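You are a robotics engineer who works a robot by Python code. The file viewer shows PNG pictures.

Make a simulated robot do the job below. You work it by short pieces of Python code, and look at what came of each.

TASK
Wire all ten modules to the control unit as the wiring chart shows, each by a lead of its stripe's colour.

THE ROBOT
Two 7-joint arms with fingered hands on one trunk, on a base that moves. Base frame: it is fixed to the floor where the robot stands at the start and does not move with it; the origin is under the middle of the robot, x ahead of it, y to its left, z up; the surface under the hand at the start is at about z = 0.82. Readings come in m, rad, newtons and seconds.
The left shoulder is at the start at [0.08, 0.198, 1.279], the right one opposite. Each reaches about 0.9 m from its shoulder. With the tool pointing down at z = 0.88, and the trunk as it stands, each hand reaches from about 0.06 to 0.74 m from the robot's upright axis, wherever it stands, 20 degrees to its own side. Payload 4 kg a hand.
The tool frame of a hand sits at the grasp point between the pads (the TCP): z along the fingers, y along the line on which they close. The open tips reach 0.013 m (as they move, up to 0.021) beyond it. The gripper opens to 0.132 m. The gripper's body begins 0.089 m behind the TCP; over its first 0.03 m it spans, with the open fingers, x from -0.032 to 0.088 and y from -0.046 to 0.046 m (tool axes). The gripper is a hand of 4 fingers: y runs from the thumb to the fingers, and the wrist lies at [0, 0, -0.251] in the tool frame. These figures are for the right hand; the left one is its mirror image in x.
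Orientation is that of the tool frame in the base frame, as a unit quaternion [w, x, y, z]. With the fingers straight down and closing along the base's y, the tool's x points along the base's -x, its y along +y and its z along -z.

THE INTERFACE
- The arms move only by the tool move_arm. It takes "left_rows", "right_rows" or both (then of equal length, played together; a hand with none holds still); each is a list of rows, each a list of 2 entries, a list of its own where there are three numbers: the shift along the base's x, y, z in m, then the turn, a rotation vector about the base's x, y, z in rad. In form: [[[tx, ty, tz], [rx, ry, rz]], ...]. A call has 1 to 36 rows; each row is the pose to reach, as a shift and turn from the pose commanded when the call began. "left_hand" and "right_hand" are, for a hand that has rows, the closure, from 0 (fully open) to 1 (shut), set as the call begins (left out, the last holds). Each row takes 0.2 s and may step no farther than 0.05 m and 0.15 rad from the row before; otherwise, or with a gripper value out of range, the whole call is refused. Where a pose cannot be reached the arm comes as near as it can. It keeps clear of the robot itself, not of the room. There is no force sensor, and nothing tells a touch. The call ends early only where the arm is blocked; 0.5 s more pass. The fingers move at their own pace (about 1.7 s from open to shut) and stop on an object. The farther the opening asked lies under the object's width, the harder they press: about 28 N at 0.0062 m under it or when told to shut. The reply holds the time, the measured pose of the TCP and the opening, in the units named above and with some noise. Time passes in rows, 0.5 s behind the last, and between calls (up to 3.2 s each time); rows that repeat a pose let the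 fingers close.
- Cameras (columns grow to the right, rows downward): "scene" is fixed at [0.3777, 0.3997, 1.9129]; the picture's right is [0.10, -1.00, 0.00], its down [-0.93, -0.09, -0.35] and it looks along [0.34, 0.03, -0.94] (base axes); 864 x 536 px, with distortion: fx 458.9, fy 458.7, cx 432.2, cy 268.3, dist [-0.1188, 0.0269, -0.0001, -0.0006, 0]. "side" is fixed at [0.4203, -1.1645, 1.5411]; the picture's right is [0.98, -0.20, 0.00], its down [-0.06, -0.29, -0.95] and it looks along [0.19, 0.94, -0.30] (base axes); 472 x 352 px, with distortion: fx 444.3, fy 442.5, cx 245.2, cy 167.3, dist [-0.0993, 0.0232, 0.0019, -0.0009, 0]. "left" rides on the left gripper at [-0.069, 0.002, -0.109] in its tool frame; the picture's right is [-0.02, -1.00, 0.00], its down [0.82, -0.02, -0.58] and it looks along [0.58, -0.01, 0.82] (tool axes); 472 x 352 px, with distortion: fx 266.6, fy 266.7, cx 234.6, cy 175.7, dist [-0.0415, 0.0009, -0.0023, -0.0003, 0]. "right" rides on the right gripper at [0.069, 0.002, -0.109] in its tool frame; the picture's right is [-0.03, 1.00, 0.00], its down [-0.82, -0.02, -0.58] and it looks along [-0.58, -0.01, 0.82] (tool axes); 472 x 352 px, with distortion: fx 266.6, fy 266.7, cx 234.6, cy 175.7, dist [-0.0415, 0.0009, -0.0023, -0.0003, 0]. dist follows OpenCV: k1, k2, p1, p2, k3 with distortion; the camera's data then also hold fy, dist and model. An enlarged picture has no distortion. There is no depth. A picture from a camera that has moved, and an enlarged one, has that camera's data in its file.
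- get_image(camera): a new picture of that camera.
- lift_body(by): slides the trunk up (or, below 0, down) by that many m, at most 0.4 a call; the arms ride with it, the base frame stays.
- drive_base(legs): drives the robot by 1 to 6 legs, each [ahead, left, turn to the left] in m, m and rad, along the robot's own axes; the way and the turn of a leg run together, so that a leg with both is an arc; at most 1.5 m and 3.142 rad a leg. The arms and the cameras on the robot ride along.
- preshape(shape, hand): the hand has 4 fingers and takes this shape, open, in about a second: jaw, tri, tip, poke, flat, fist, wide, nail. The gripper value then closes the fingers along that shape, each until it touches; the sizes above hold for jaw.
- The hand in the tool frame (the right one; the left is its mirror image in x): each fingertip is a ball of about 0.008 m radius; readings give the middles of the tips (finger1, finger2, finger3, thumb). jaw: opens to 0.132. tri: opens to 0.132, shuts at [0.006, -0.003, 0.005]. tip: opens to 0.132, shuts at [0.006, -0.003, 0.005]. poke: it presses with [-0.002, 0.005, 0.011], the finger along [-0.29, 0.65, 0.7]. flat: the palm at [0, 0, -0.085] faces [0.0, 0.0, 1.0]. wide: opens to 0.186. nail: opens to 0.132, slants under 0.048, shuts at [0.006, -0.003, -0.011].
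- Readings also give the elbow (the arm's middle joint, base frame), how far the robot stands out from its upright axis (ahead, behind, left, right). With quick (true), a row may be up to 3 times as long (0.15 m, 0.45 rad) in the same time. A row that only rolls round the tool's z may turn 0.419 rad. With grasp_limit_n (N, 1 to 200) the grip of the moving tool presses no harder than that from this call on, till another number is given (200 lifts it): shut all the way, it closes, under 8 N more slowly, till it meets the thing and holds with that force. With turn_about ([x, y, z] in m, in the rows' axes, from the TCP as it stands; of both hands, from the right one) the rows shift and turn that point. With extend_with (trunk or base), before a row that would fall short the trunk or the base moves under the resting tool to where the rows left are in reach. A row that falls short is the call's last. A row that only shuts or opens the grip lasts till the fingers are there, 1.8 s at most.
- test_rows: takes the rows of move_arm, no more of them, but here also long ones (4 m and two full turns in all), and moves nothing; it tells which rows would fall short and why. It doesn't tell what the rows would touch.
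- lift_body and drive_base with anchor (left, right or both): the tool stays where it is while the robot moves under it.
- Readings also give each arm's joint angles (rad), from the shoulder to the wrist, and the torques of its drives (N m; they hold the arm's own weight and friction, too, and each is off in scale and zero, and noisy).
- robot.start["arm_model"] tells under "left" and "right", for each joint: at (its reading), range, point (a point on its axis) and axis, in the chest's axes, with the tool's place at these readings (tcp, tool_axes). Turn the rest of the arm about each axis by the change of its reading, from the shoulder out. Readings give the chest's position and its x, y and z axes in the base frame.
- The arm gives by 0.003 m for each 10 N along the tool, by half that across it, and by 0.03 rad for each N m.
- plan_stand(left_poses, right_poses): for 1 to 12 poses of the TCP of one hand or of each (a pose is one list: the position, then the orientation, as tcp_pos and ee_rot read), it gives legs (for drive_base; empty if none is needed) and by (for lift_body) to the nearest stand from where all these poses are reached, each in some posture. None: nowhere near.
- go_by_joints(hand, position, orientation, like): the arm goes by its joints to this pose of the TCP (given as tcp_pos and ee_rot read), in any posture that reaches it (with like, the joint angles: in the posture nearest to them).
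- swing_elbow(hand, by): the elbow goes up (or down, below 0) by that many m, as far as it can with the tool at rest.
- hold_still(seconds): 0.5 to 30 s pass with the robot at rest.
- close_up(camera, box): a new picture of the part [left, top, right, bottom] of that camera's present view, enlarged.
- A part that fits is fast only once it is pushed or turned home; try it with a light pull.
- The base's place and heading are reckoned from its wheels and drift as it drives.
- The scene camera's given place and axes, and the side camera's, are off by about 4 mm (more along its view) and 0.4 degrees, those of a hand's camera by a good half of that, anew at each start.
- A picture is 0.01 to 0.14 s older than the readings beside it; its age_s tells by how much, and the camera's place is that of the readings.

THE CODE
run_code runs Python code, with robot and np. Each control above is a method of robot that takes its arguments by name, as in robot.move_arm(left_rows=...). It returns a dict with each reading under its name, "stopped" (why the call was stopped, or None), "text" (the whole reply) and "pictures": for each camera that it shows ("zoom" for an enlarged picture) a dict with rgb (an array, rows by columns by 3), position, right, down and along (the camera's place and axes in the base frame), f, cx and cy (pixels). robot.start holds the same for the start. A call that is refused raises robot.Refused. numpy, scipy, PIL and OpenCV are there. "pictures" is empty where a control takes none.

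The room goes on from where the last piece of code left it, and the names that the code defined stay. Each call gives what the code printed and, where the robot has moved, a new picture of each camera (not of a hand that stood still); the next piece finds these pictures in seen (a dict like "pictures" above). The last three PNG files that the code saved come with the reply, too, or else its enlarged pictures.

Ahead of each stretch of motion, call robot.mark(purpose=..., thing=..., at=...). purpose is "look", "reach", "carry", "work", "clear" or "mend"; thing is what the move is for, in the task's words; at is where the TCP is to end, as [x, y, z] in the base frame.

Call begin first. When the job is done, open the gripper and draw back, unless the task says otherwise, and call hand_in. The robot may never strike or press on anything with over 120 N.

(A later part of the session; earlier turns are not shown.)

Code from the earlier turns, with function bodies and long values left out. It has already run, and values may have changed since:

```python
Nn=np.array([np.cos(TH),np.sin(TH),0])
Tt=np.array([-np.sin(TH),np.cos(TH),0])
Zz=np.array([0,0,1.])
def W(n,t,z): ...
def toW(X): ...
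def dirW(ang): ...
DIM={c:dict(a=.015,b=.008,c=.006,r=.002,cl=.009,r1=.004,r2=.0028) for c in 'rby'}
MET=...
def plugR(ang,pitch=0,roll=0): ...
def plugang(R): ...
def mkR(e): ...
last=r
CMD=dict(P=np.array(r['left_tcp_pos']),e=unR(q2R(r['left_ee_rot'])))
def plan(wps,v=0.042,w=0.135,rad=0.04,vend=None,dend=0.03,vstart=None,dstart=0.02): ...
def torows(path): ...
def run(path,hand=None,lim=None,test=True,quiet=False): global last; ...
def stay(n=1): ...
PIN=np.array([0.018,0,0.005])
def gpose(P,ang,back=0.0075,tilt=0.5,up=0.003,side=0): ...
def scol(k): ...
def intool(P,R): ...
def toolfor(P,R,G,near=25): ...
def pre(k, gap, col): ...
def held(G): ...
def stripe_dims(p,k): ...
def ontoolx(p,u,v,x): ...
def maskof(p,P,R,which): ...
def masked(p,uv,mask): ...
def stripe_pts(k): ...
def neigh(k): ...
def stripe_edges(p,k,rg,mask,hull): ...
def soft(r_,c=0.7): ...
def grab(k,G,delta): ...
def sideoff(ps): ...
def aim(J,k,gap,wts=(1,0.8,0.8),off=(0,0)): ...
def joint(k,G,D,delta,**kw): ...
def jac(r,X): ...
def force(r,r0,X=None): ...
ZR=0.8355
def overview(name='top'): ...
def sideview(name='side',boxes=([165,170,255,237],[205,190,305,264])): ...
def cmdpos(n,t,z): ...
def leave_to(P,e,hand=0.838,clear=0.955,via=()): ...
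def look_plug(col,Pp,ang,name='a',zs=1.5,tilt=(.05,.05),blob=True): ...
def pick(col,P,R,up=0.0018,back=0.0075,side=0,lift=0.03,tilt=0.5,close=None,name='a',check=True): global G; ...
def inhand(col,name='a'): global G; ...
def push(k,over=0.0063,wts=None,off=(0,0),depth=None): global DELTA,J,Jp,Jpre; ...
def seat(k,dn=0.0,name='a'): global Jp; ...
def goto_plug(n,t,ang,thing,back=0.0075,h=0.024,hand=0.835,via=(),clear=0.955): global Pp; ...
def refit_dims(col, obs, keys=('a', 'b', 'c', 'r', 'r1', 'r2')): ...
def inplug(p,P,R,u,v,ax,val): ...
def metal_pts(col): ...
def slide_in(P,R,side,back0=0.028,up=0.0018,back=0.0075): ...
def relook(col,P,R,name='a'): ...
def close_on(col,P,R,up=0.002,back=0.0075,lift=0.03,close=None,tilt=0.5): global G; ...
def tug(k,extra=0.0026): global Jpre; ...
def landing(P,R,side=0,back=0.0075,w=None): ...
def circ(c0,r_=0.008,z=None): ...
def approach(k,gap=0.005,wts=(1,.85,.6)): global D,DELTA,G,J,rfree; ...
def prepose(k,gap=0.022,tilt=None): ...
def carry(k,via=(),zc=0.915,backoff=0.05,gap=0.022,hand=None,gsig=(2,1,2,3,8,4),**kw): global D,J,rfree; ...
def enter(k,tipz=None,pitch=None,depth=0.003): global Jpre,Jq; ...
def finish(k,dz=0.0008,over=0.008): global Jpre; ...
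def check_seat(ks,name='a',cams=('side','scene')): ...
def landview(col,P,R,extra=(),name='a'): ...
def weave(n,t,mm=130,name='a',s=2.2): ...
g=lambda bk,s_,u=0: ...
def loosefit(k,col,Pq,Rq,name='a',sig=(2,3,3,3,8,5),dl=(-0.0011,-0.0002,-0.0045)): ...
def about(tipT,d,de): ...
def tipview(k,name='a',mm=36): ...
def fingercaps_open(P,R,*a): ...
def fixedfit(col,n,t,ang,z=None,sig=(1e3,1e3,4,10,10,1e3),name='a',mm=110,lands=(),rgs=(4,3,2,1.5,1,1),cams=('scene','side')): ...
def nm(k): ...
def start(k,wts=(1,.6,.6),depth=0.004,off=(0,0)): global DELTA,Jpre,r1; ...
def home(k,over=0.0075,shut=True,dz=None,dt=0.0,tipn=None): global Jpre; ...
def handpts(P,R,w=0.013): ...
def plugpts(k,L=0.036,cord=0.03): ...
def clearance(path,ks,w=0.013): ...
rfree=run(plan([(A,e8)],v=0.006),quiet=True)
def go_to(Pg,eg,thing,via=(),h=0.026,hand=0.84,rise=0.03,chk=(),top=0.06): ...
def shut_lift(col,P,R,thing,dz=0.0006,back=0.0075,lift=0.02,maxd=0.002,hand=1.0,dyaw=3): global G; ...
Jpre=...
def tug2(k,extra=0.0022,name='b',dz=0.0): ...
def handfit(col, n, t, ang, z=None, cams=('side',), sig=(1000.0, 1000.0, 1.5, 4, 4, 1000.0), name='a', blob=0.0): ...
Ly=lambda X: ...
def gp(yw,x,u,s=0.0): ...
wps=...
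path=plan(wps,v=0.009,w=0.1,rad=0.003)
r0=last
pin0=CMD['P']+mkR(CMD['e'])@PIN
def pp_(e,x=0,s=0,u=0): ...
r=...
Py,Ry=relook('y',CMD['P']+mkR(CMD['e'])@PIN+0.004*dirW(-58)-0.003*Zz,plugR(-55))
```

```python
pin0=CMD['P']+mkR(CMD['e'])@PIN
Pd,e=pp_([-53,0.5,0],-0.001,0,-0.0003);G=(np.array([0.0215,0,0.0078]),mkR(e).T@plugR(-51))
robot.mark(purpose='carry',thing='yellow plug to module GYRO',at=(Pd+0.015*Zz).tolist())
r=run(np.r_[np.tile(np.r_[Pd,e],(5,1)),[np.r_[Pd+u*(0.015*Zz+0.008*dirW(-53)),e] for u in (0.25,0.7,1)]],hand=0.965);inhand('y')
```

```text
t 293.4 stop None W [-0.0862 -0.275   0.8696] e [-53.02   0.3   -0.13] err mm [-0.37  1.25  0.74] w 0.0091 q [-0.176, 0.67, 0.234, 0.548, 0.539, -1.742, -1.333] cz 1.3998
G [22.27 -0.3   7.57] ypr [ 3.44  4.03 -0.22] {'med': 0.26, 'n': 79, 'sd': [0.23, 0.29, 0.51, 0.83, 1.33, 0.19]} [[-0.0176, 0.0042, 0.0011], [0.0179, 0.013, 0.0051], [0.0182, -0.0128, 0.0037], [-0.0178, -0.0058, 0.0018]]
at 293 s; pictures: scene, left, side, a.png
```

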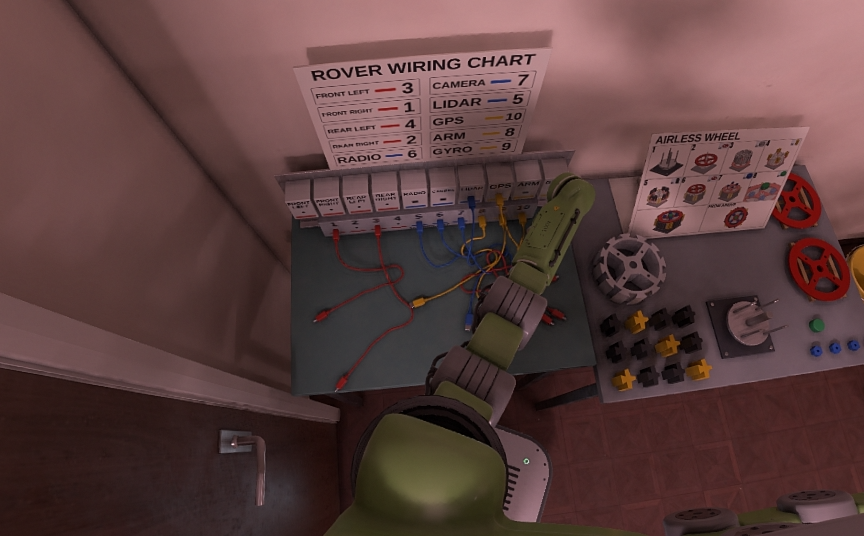

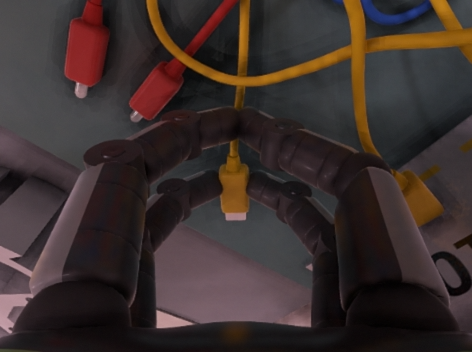

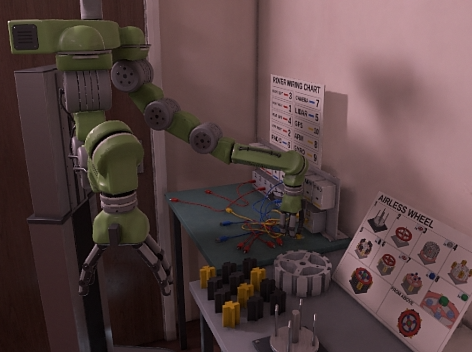

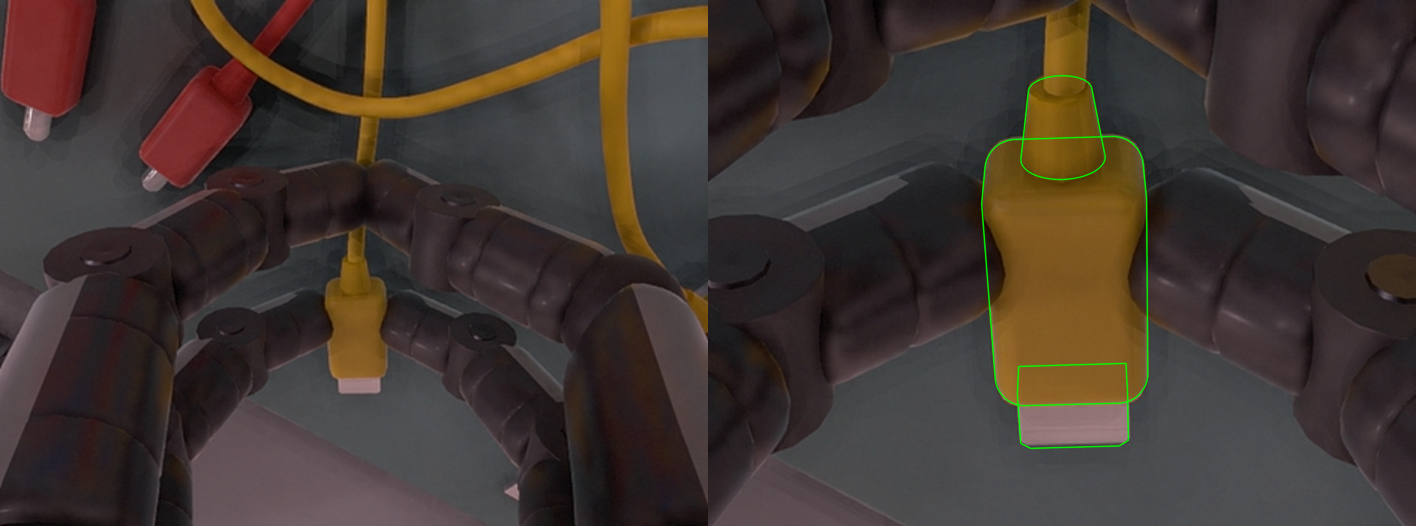

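```python
Pe,ee=prepose('GYRO');tp=plan([(W(-0.11,-0.30,0.95),[-25,0,0]),(Pe,ee),(Pe+0.04*Nn,ee)],v=0.03)
t_=robot.test_rows(left_rows=torows(tp))['text'];print(t_)
if 'every row' in t_:
    carry('GYRO',via=[(W(-0.115,-0.31,0.92),[-40,0.5,0]),(W(-0.125,-0.305,1.015),[-15,0,0])],backoff=0.0,gsig=(1.5,.7,1,2,8,4),v=0.03); sideview(boxes=([205,170,305,244],[225,195,325,269]))
```

```text
every row is in reach
left fingertips at the last pose, as now bent (base frame): [[0.894, 0.164, 0.996], [0.931, 0.16, 0.993], [0.928, 0.186, 0.993], [0.893, 0.173, 0.995]]
11 rows
t 296.0 stop None W [-0.0663 -0.2857  0.9971] e [-3.72 -0.88  0.52] err mm [-0.39  1.24  0.15] w 0.008 q [-0.171, 0.684, 0.569, 0.429, 0.719, -2.098, -0.297] cz 1.3999
[[-0.0185, 0.004, 0.002], [0.0182, 0.0131, 0.0049], [0.0179, -0.013, 0.0052], [-0.0182, -0.0068, 0.0035]]
tip-socket mm [-22.7   -0.23   2.15] sd [0.34 0.14 0.5 ] plug ypr [-0.19  4.78  0.48] sd(r,p,y) [0.79 0.96 0.17]
  delta [-0.08 -0.36 -3.83] drot [ 0.46 -0.24  0.1 ] G [21.15 -0.34  6.37] dG [-1.12 -0.04 -1.2  -0.06 -2.   -0.23] bias [-0.82  0.03  0.12] res [(83, 0.34), (16, 0.26), (24, 0.78), (2, 0.31)]
at 299 s; pictures: scene, left, side, a.png, side.png
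```

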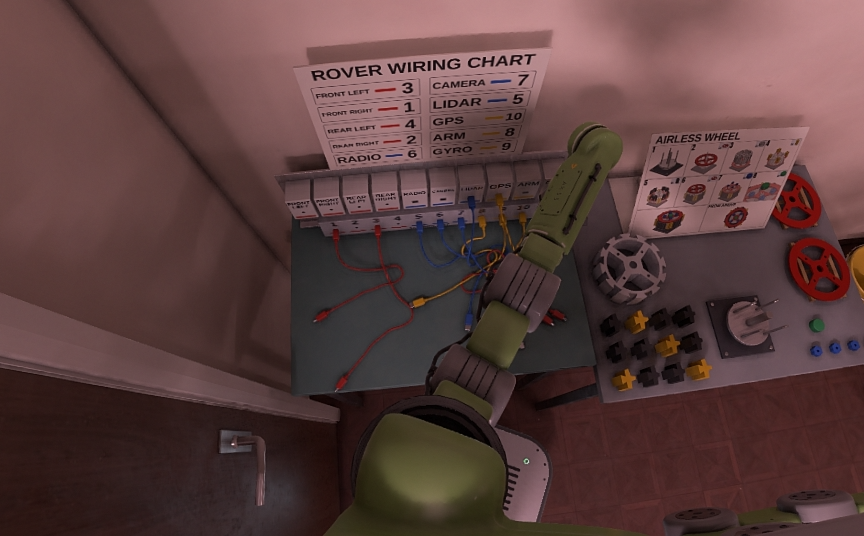

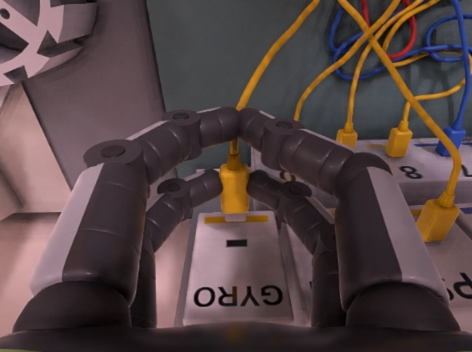

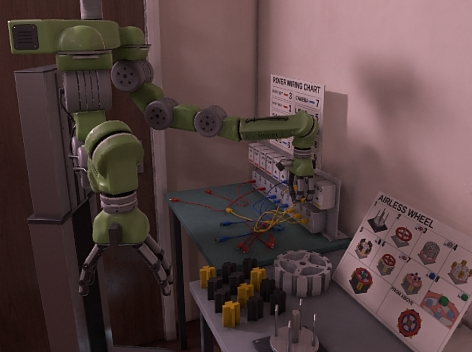

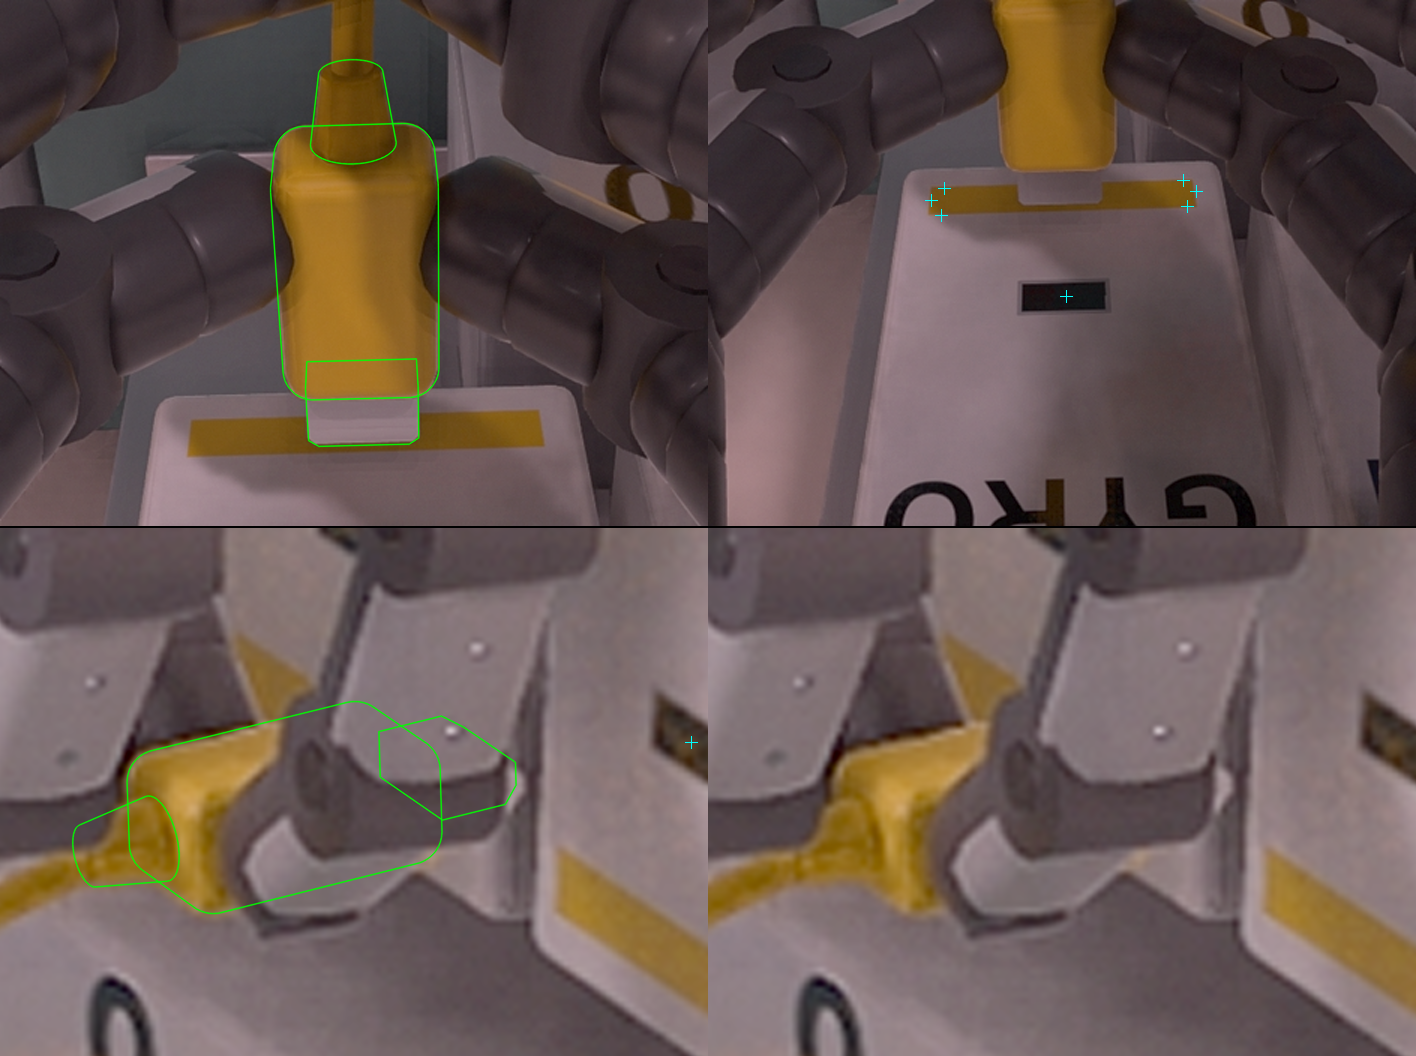

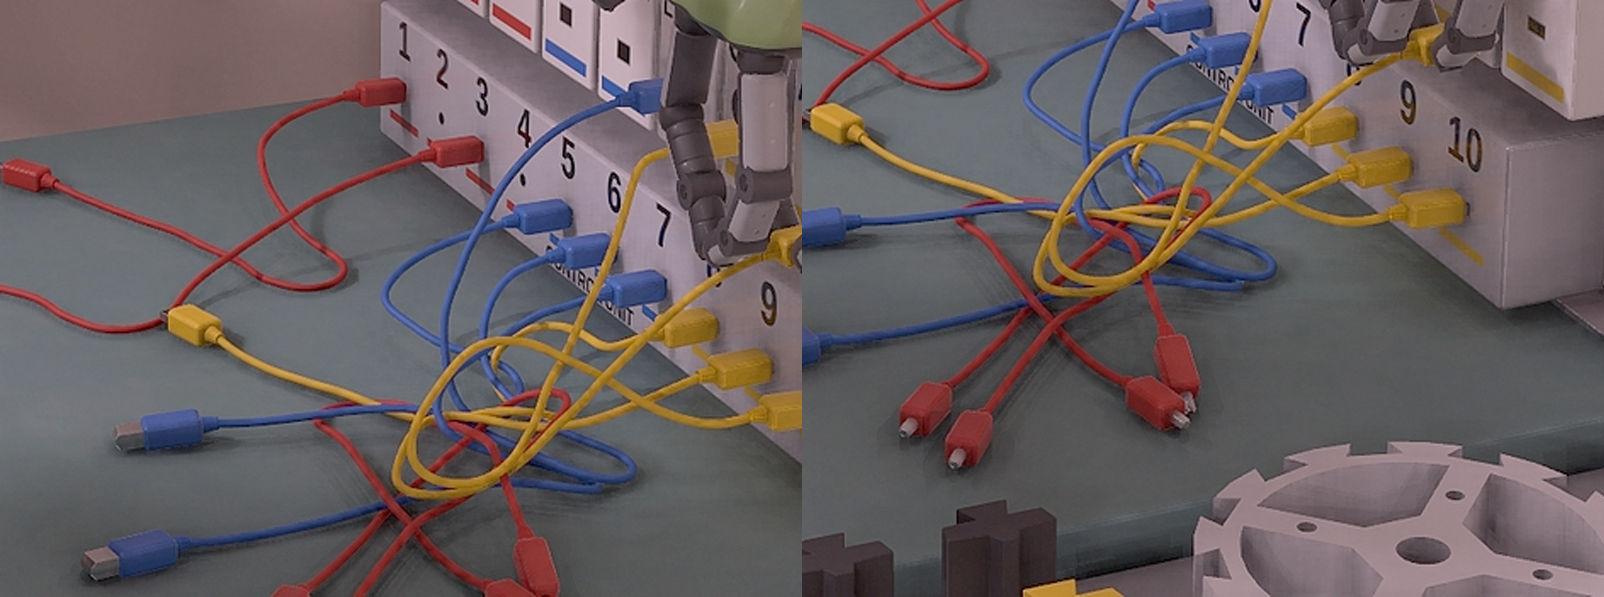

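```python
start('GYRO',wts=(1,0.15,0.6),depth=0.0002,off=(0,0.0004))
```

```text
t 300.4 stop None W [-0.0439 -0.285   0.9965] e [-3.14 -1.5  -0.12] err mm [-0.98  1.85  0.76] w 0.008 q [-0.143, 0.853, 0.396, 0.367, 0.679, -2.004, -0.367] cz 1.3999
start (array([ 1.8,  0.1, -0.1]), 1.4) [0.004, 0.0131, -0.013, -0.0068]
tip-socket mm [-0.19 -0.37  0.92] sd [0.4  0.45 0.53] plug ypr [-0.6   5.06 -0.31] sd(r,p,y) [0.68 0.94 0.17]
  delta [-0.55 -0.34 -3.63] drot [ 0.02  0.04 -0.04] G [21.29 -0.3   6.33] dG [ 0.32  0.04 -0.04 -0.1  -1.27 -0.51] bias [-0.9   0.03 -0.01] res [(83, 0.5), (19, 0.18), (1, 0.07)]
at 304 s; pictures: scene, left, side, b.png, a.png
```

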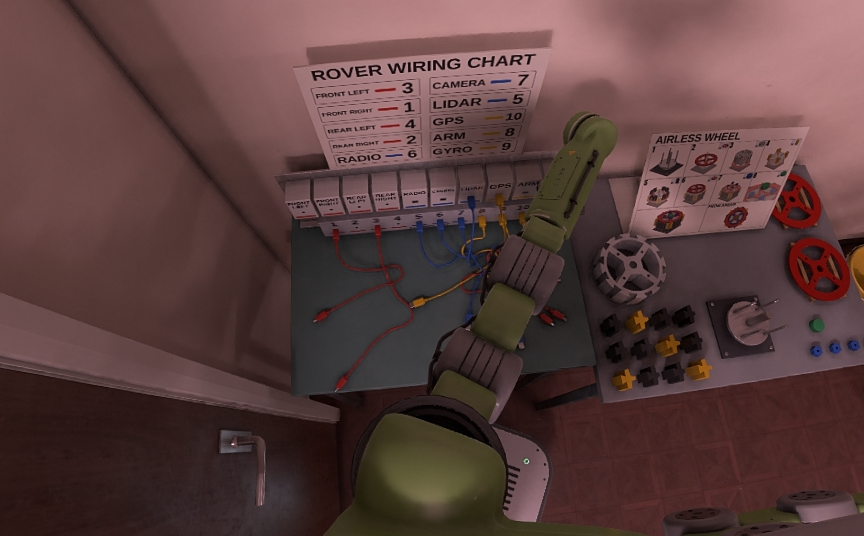

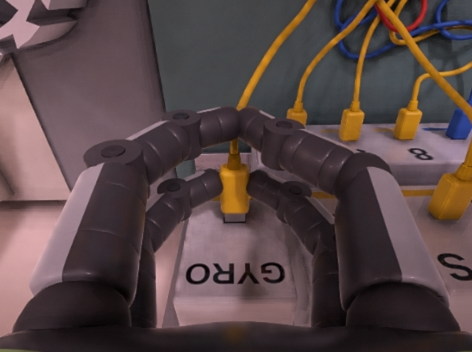

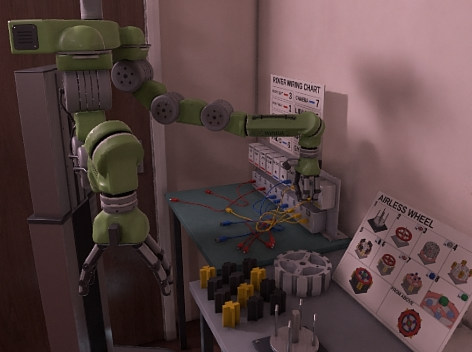

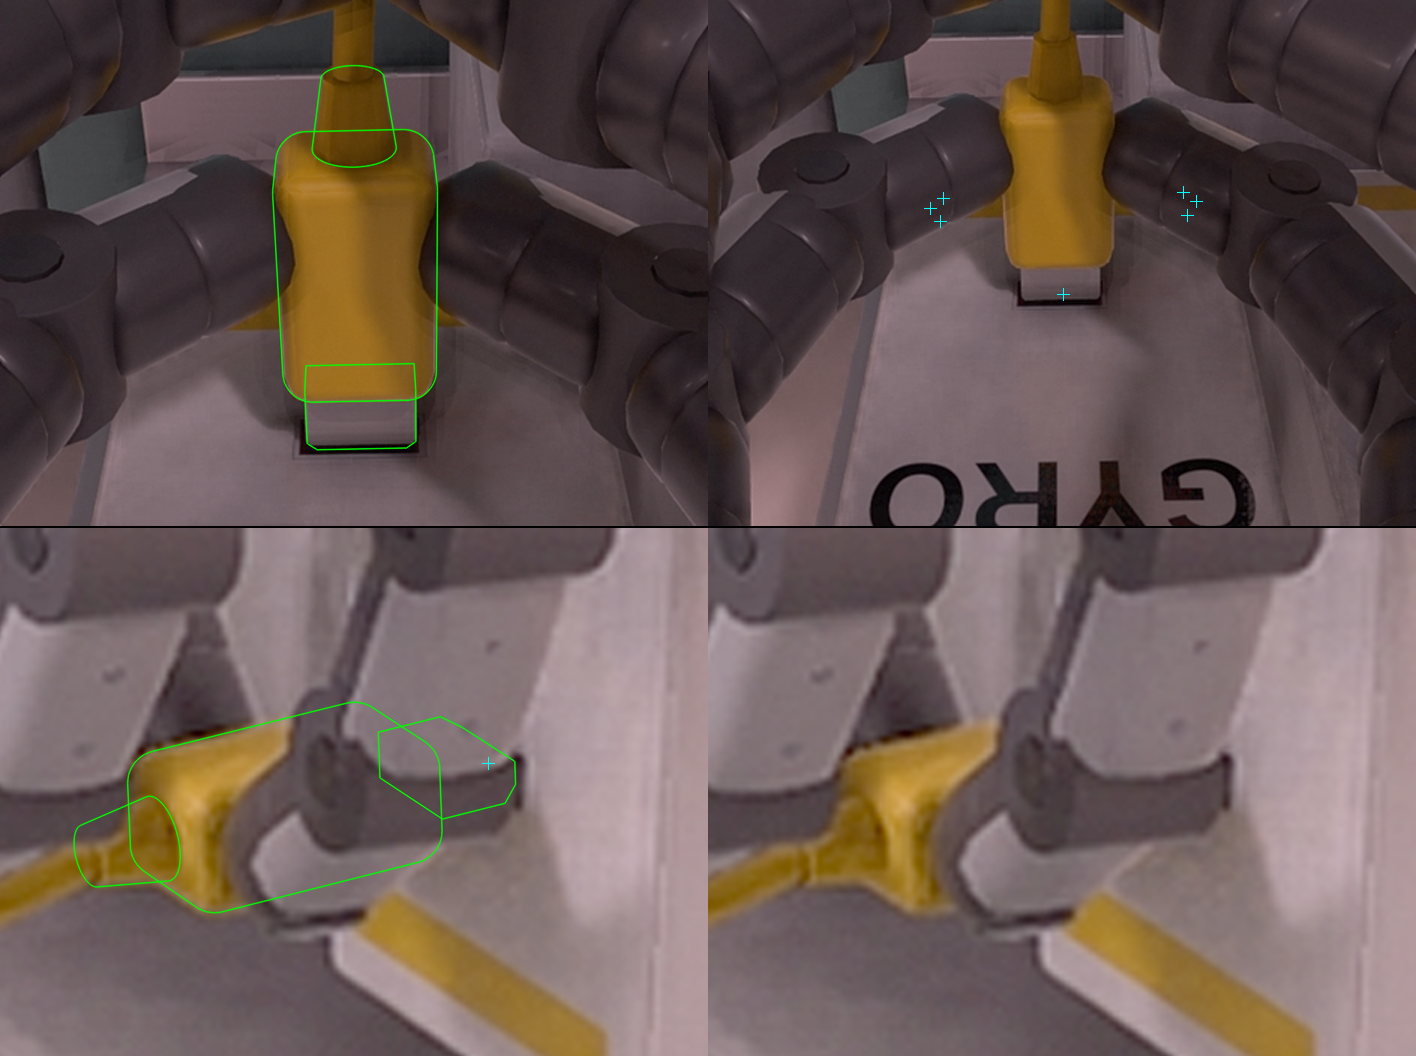

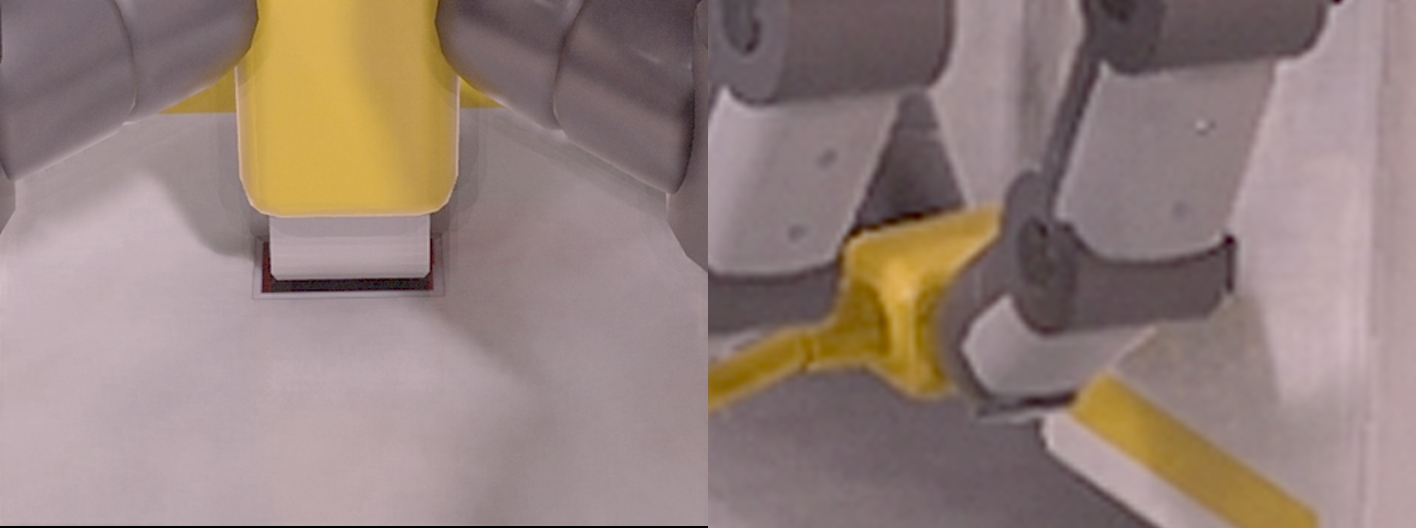

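```python
def slide_home(k,dt=0.0,dz0=0.0,pitch=0.0,over=0.008,tipn=0.0,shut=False,name='b'):
    global Jpre
    col=scol(k);e=CMD['e'].copy();arm=Jp['G'][0][0]-0.018+DIM[col]['a']+MET[col]['l'];A=CMD['P']+dt*Tt+dz0*Zz
    robot.mark(purpose='work',thing='press the plug home in '+nm(k),at=(A+(MET[col]['l']-tipn)*Nn).tolist())
    d1=0.0036-tipn;r=run(np.array([np.r_[A+0.35*d1*Nn,e],np.r_[A+d1*Nn,e]]),quiet=True);F=force(r,rfree)[0];print('entered',F)
    if F[0]>6.8: tipview(k,name,mm=40);print('stiff, stopped');return
    dz=arm*np.sin(np.radians(pitch))+0.0005*(pitch>2);d=MET[col]['l']-0.0036+over;n=int(np.ceil(d/0.003));B=CMD['P'].copy();e1=np.array([e[0],max(e[1],-0.5),e[2]]);off=mkR(e)@PIN-mkR(e1)@PIN
    rows=[np.r_[B+dz*Zz*u+off*u+0.0008*u*Nn,e+(e1-e)*u] for u in ((0.4,0.8,1) if shut else (0.5,1) if dz>0.001 else ())]+[np.r_[B+off+dz*Zz+(0.0008+(d-0.0008)*u)*Nn,e1+[0,0.5*u,0]] for u in np.arange(1,n+1)/n]
    r=run(np.array(rows),hand=1.0 if shut else None);print('dz',round(dz*1e3,1),'push',force(r,rfree),[t[1] for t in r['left_fingertips']])
    Jpre=dict(Jp,G=(Jp['G'][0],mkR(e1).T@plugR(0)));seat(k,-over)
slide_home('GYRO',dt=-0.0002,pitch=3.5,tipn=-0.0004)
```

```text
entered [ 6.3 -0.7 -1.5]
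t 306.7 stop None W [-0.0335 -0.2863  0.9957] e [-3.38 -0.36 -0.2 ] err mm [-7.52  0.77 -1.74] w 0.008 q [-0.134, 0.948, 0.288, 0.346, 0.634, -1.93, -0.421] cz 1.3993
dz 2.1 push (array([20.4, -2.4, -3.9]), 4.6) [0.004, 0.0131, -0.013, -0.0068]
tip-socket mm [8.78 0.01 1.45] sd [0.41 0.27 0.52] plug ypr [-0.22  3.91 -0.13] sd(r,p,y) [0.65 0.98 0.18]
  delta [-7.04 -0.14 -4.31] drot [ 0.13 -0.01 -0.04] G [19.52 -0.42  7.03] dG [-0.57 -0.12  0.69 -0.24 -3.41 -0.18] bias [-0.66 -0.03 -0.04] res [(81, 0.4), (14, 0.24), (7, 0.51)]
at 307 s; pictures: scene, left, side, a.png
```

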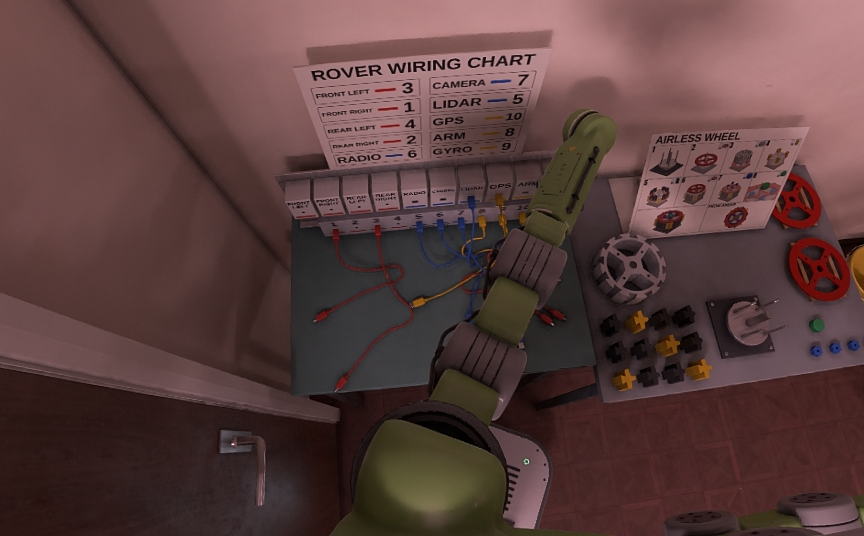

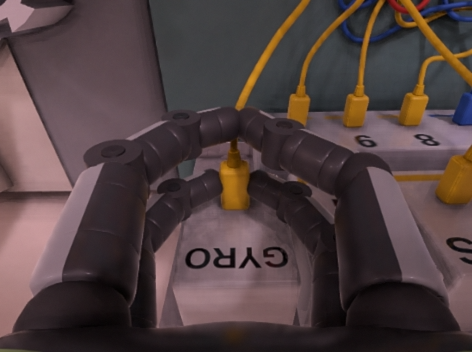

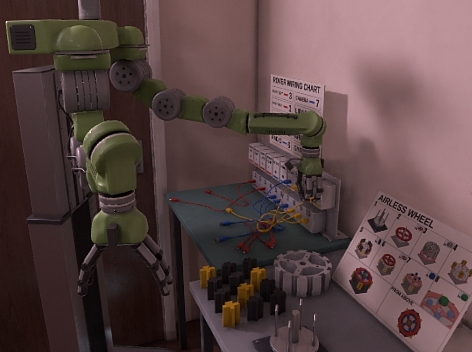

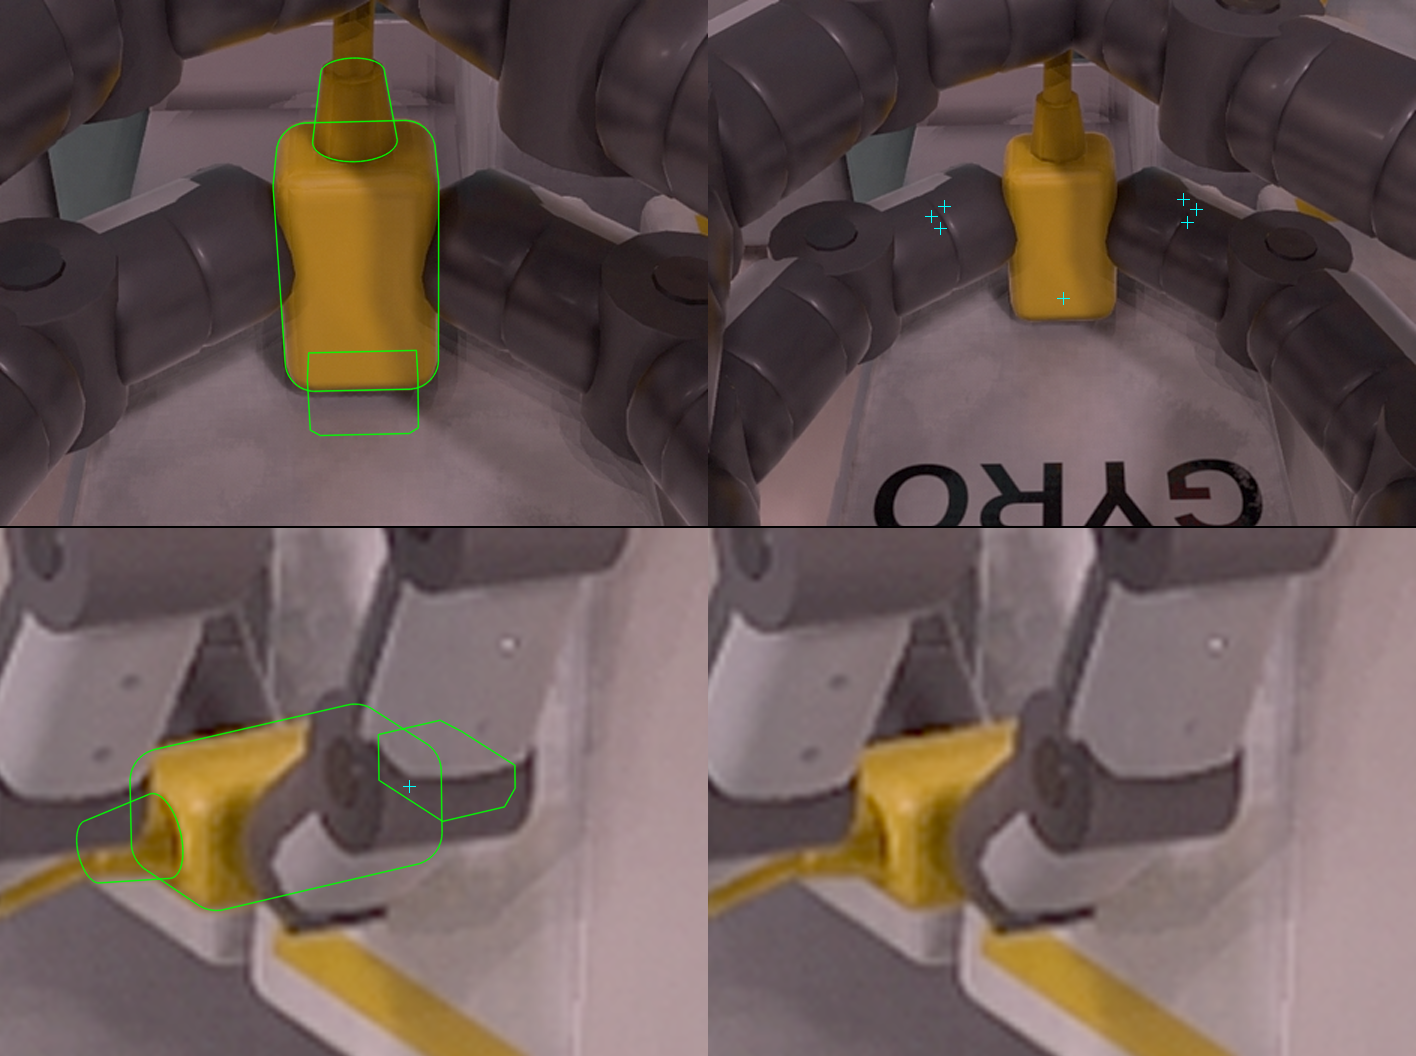

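```python
def errn(r,P): return (toW(np.array(r['left_tcp_pos']))-toW(P))[0]
def tug2(k,extra=0.0019,name='b',dz=0.0):
    b1=0.00042*force(last,rfree)[0][0];b2=-errn(last,CMD['P'])-0.0005;back=min(b1,b2)*0.7+max(b1,b2)*0.3+extra
    robot.mark(purpose='work',thing='light pull on the plug in '+nm(k),at=(CMD['P']-back*Nn).tolist())
    r=run(plan([(CMD['P']-back*Nn+dz*Zz,CMD['e']+[0,-0.4,0])],v=0.004));print('pull',round(b1*1e3,1),round(b2*1e3,1),round(back*1e3,1),force(r,rfree));tipview(k,name,mm=50)
tug2('GYRO',dz=-0.0007); ps=overview(); sideview(boxes=([185,175,285,249],[225,195,305,254]))
```

```text
t 308.0 stop None W [-0.0359 -0.2863  0.9967] e [-3.38 -0.23  0.02] err mm [-0.59  0.75 -0.04] w 0.008 q [-0.141, 0.878, 0.367, 0.367, 0.651, -1.97, -0.393] cz 1.3992
pull 8.6 7.0 9.4 (array([ 0.1, -1.3,  0.2]), 1.7)
at 308 s; pictures: scene, side, b.png, top.png, side.png
```

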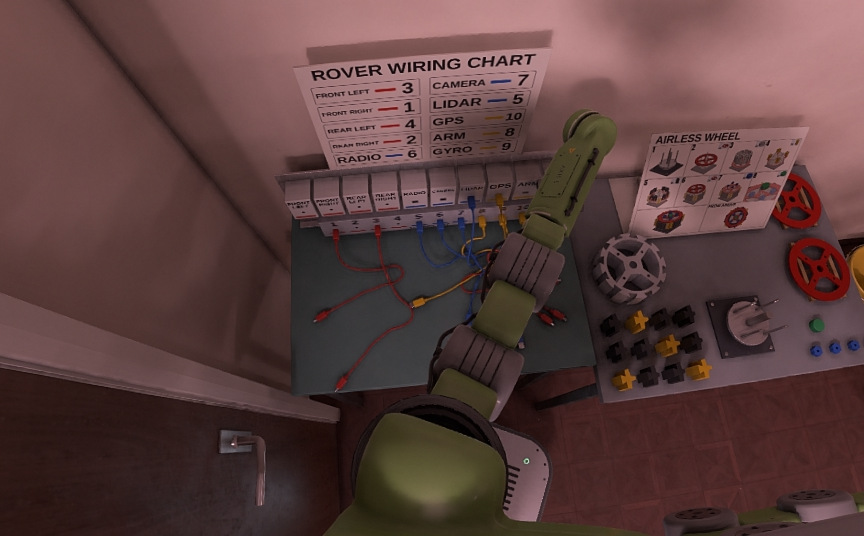

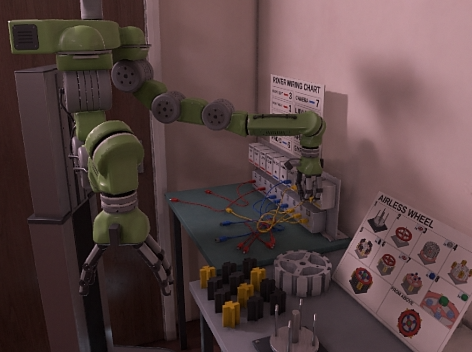

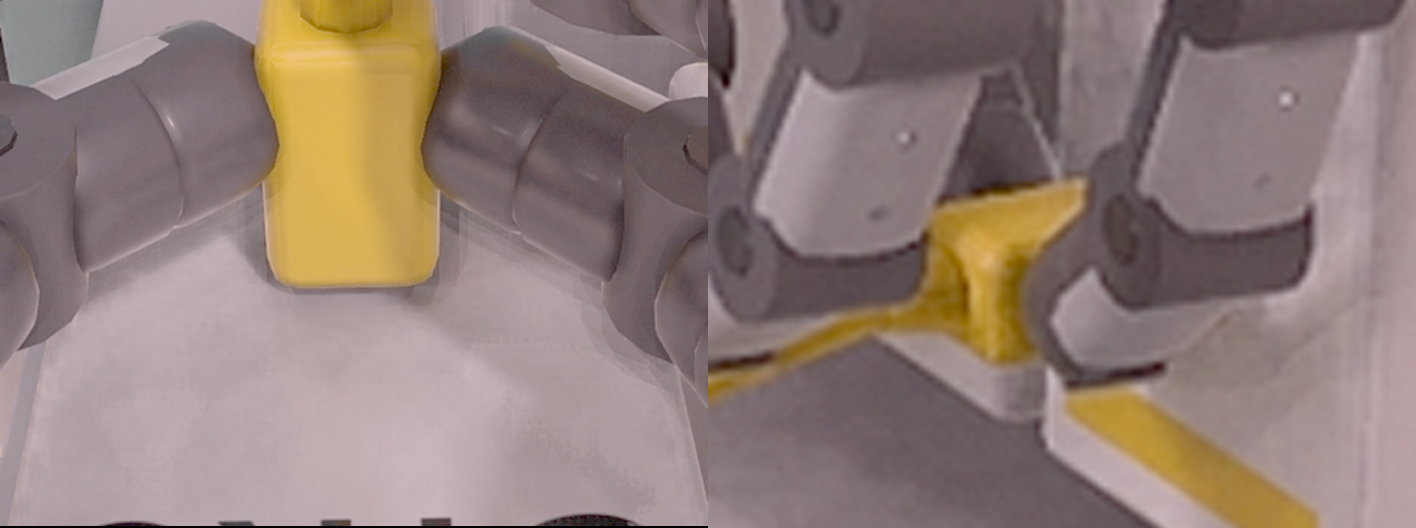

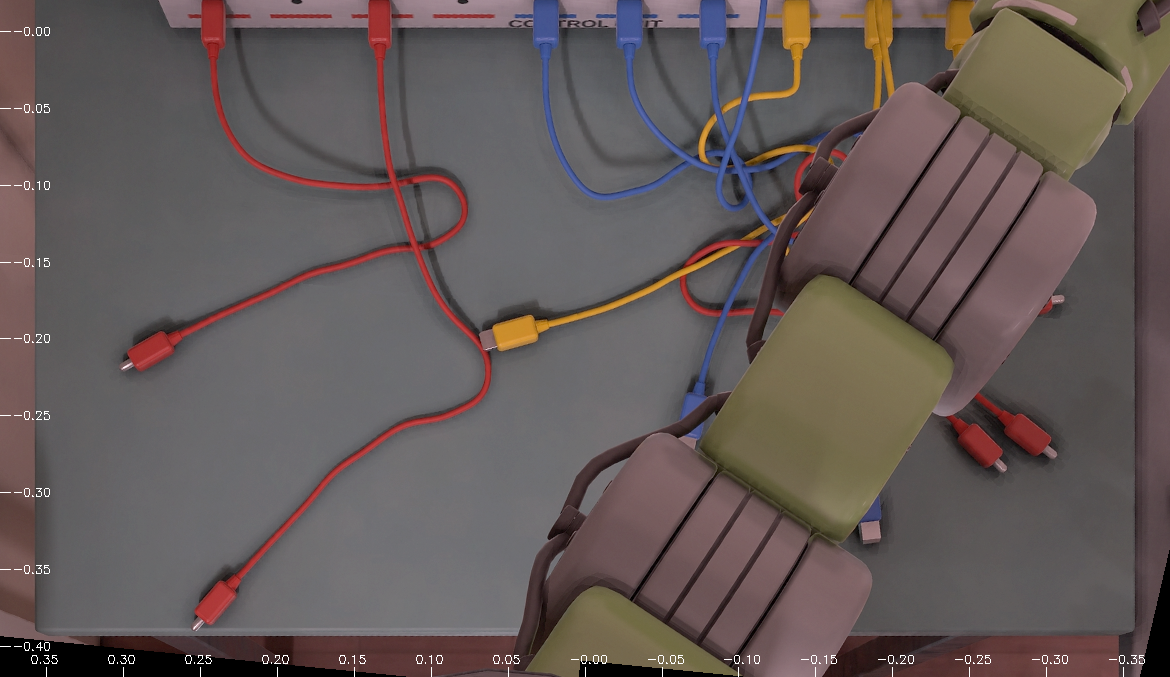

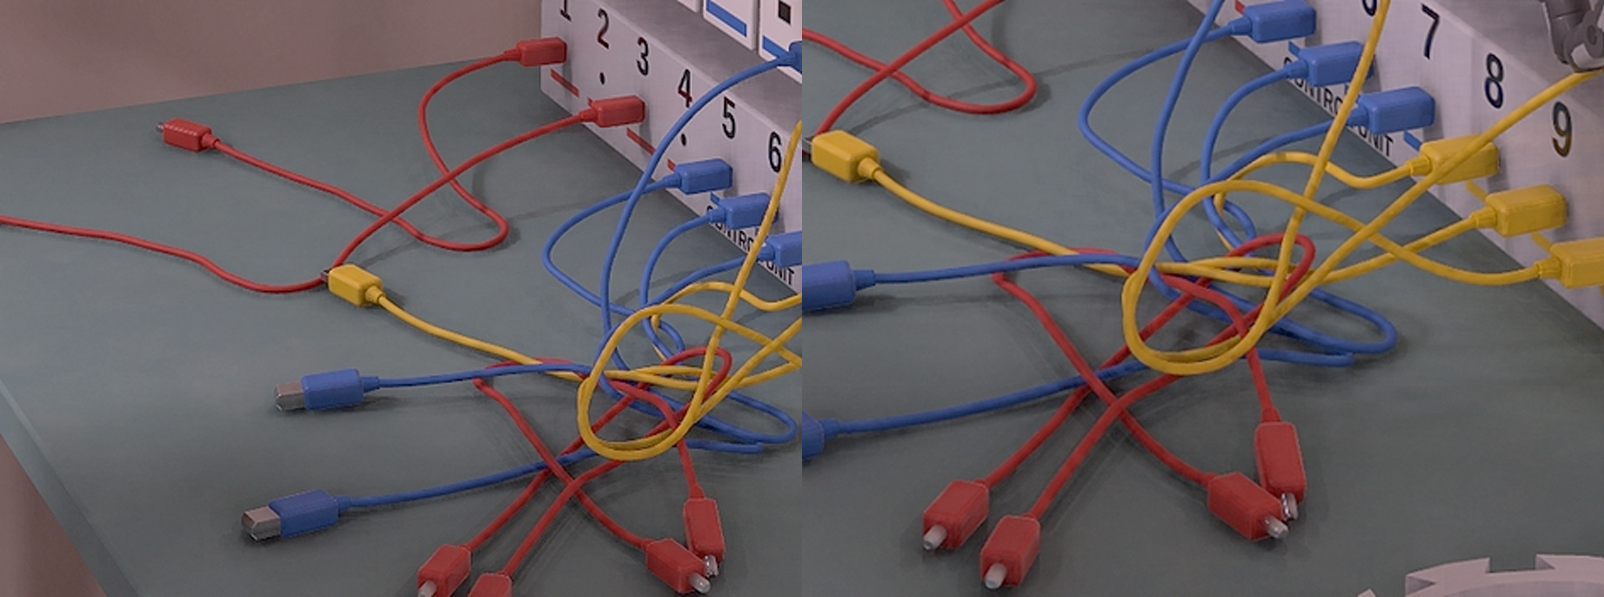

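```python
r=run(np.array([np.r_[CMD['P']-0.0016*Nn,CMD['e']]]));print(force(r,rfree));tipview('GYRO','b',mm=50)
P1,R1_=fixedfit('y',-0.197,0.045,101,z=ZR+0.007,sig=(1e3,1e3,3,5,8,1e3),name='a',lands=[(0.0075,0)],mm=150)
```

```text
t 308.6 stop None W [-0.0362 -0.286   0.9961] e [-3.38 -0.24 -0.1 ] err mm [ 0.76  1.   -0.64] w 0.008 q [-0.141, 0.867, 0.377, 0.372, 0.653, -1.974, -0.389] cz 1.3987
(array([-4.2, -0.8,  0.7]), 1.7)
[-0.1968  0.0452  0.8429] [106.    1.3   2.3] {'med': 0.23, 'n': 144, 'sd': [0.09, 0.15, 0.2, 1.83, 1.18, 0.55]}
at 309 s; pictures: scene, side, b.png, a.png
```

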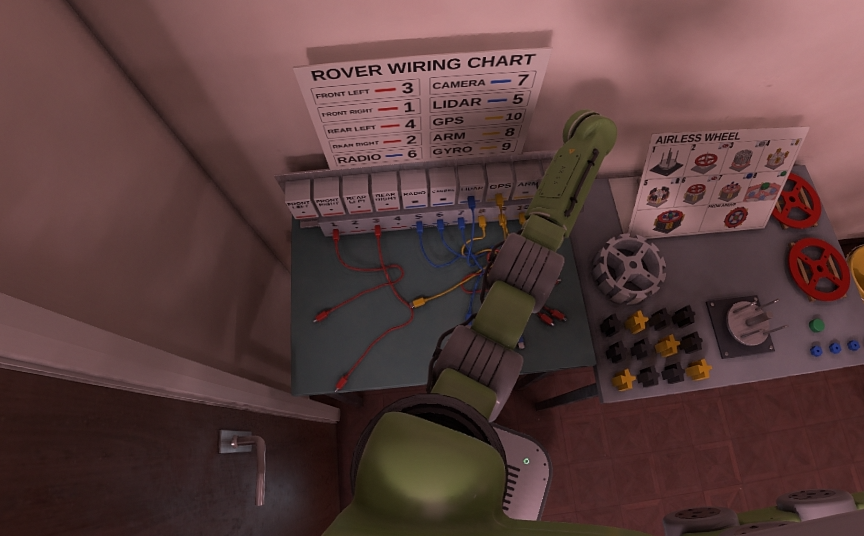

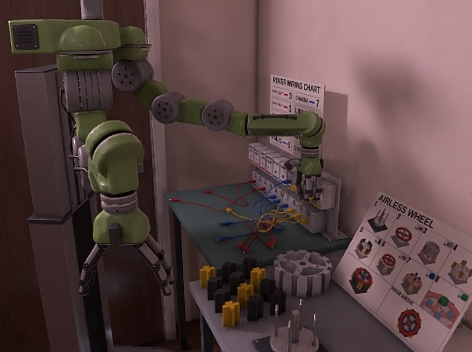

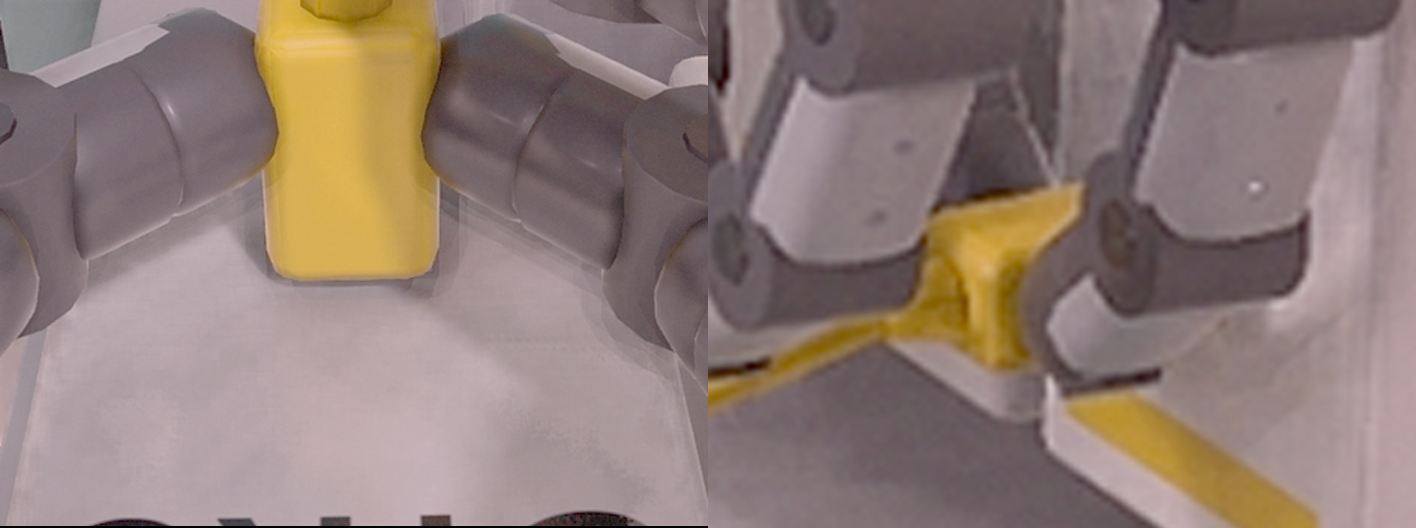

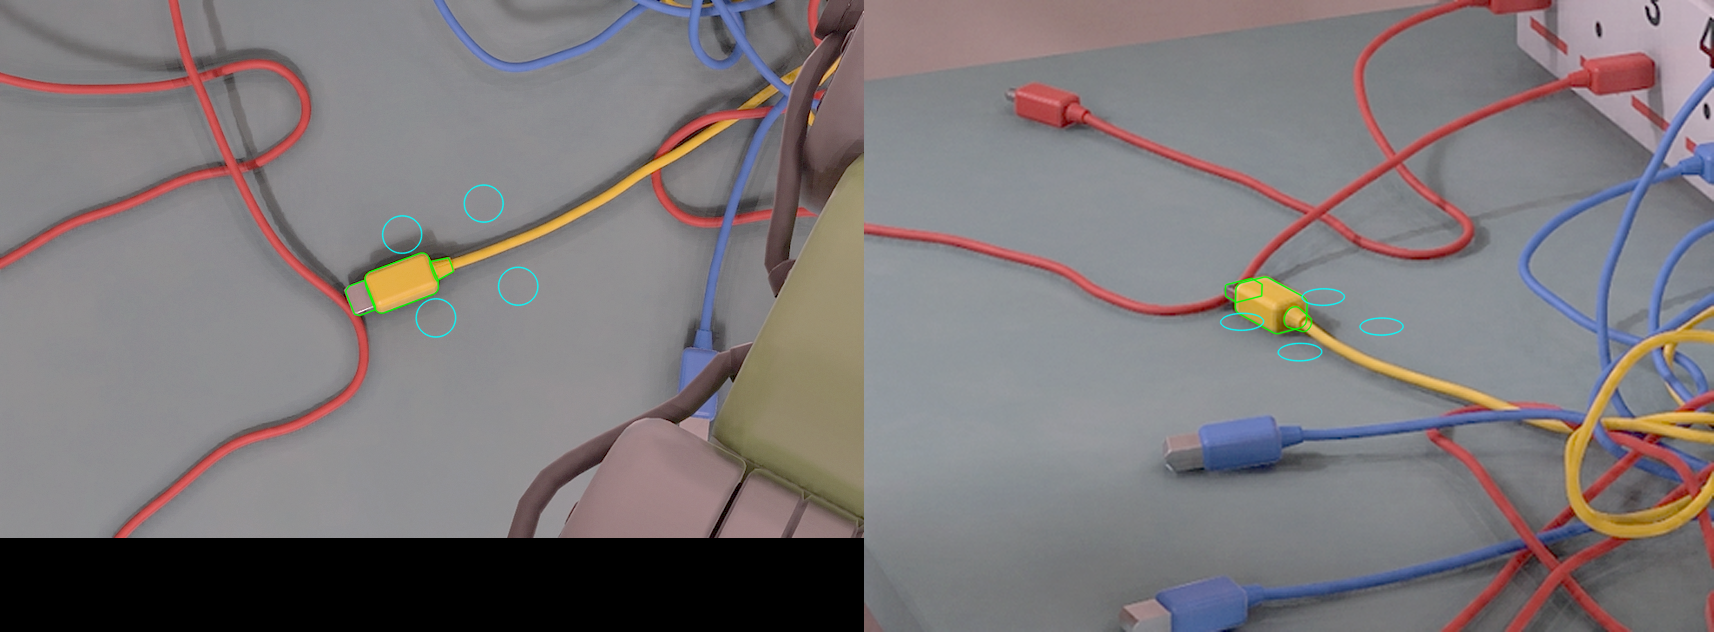

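```python
DELTA=np.array([-0.0006,0.0,-0.0036])
n_,t_,_=toW(P1);Pp=cmdpos(n_,t_,ZR+0.0065);a_=plugang(R1_)[0];Pg,eg=gpose(Pp,a_,up=0.002,back=0.0075)
go_to(Pg,eg,'yellow plug for module ARM',via=[(W(-0.16,-0.17,1.04),[30,.5,0]),(W(-0.2,0.02,1.0),[90,.5,0])],rise=0.035,chk=['GPS','LIDAR'],hand=0.835)
Py,Ry=look_plug('y',Pp,a_);weave(-0.15,-0.16,220,name='c',s=1.8);check_seat([8,9,10,'GPS','GYRO'],None)
```

```text
24 rows {'GPS': (np.float64(60.4), 2), 'LIDAR': (np.float64(73.9), 7)}
t 314.5 stop None W [-0.1896  0.0236  0.8794] e [105.78   0.73  -0.09] err mm [-0.39  2.86  0.96] w 0.0225 q [0.353, -0.583, 1.286, 0.918, 0.644, -1.988, 1.031] cz 1.3947
plug [-0.1923  0.0436  0.846 ] [105.31   0.01  -0.  ] {'med': 0.4, 'n': 137, 'sd': [0.06, 0.19, 0.27, 0.05, 0.05, 0.13]}
8 front gap mm 0.17 t,z [-0.5  0. ] [ 2.  -0.1  0.1] 0.25 158 0.12
9 front gap mm 0.22 t,z [-0.2  0. ] [ 1.2  0.8 -0.5] 0.22 157 0.13
10 front gap mm 1.06 t,z [1.  0.5] [-2.1 -1.2 -0.2] 0.2 161 0.11
GPS front gap mm -0.15 t,z [-0.2 -0.2] [-0.1  0.6 -1. ] 0.19 173 0.1
GYRO front gap mm -0.03 t,z [ 0.  -0.5] [-0.2  2.  -0.8] 0.22 166 0.1
at 314 s; pictures: scene, left, side, a.png, c.png, c2.png
```

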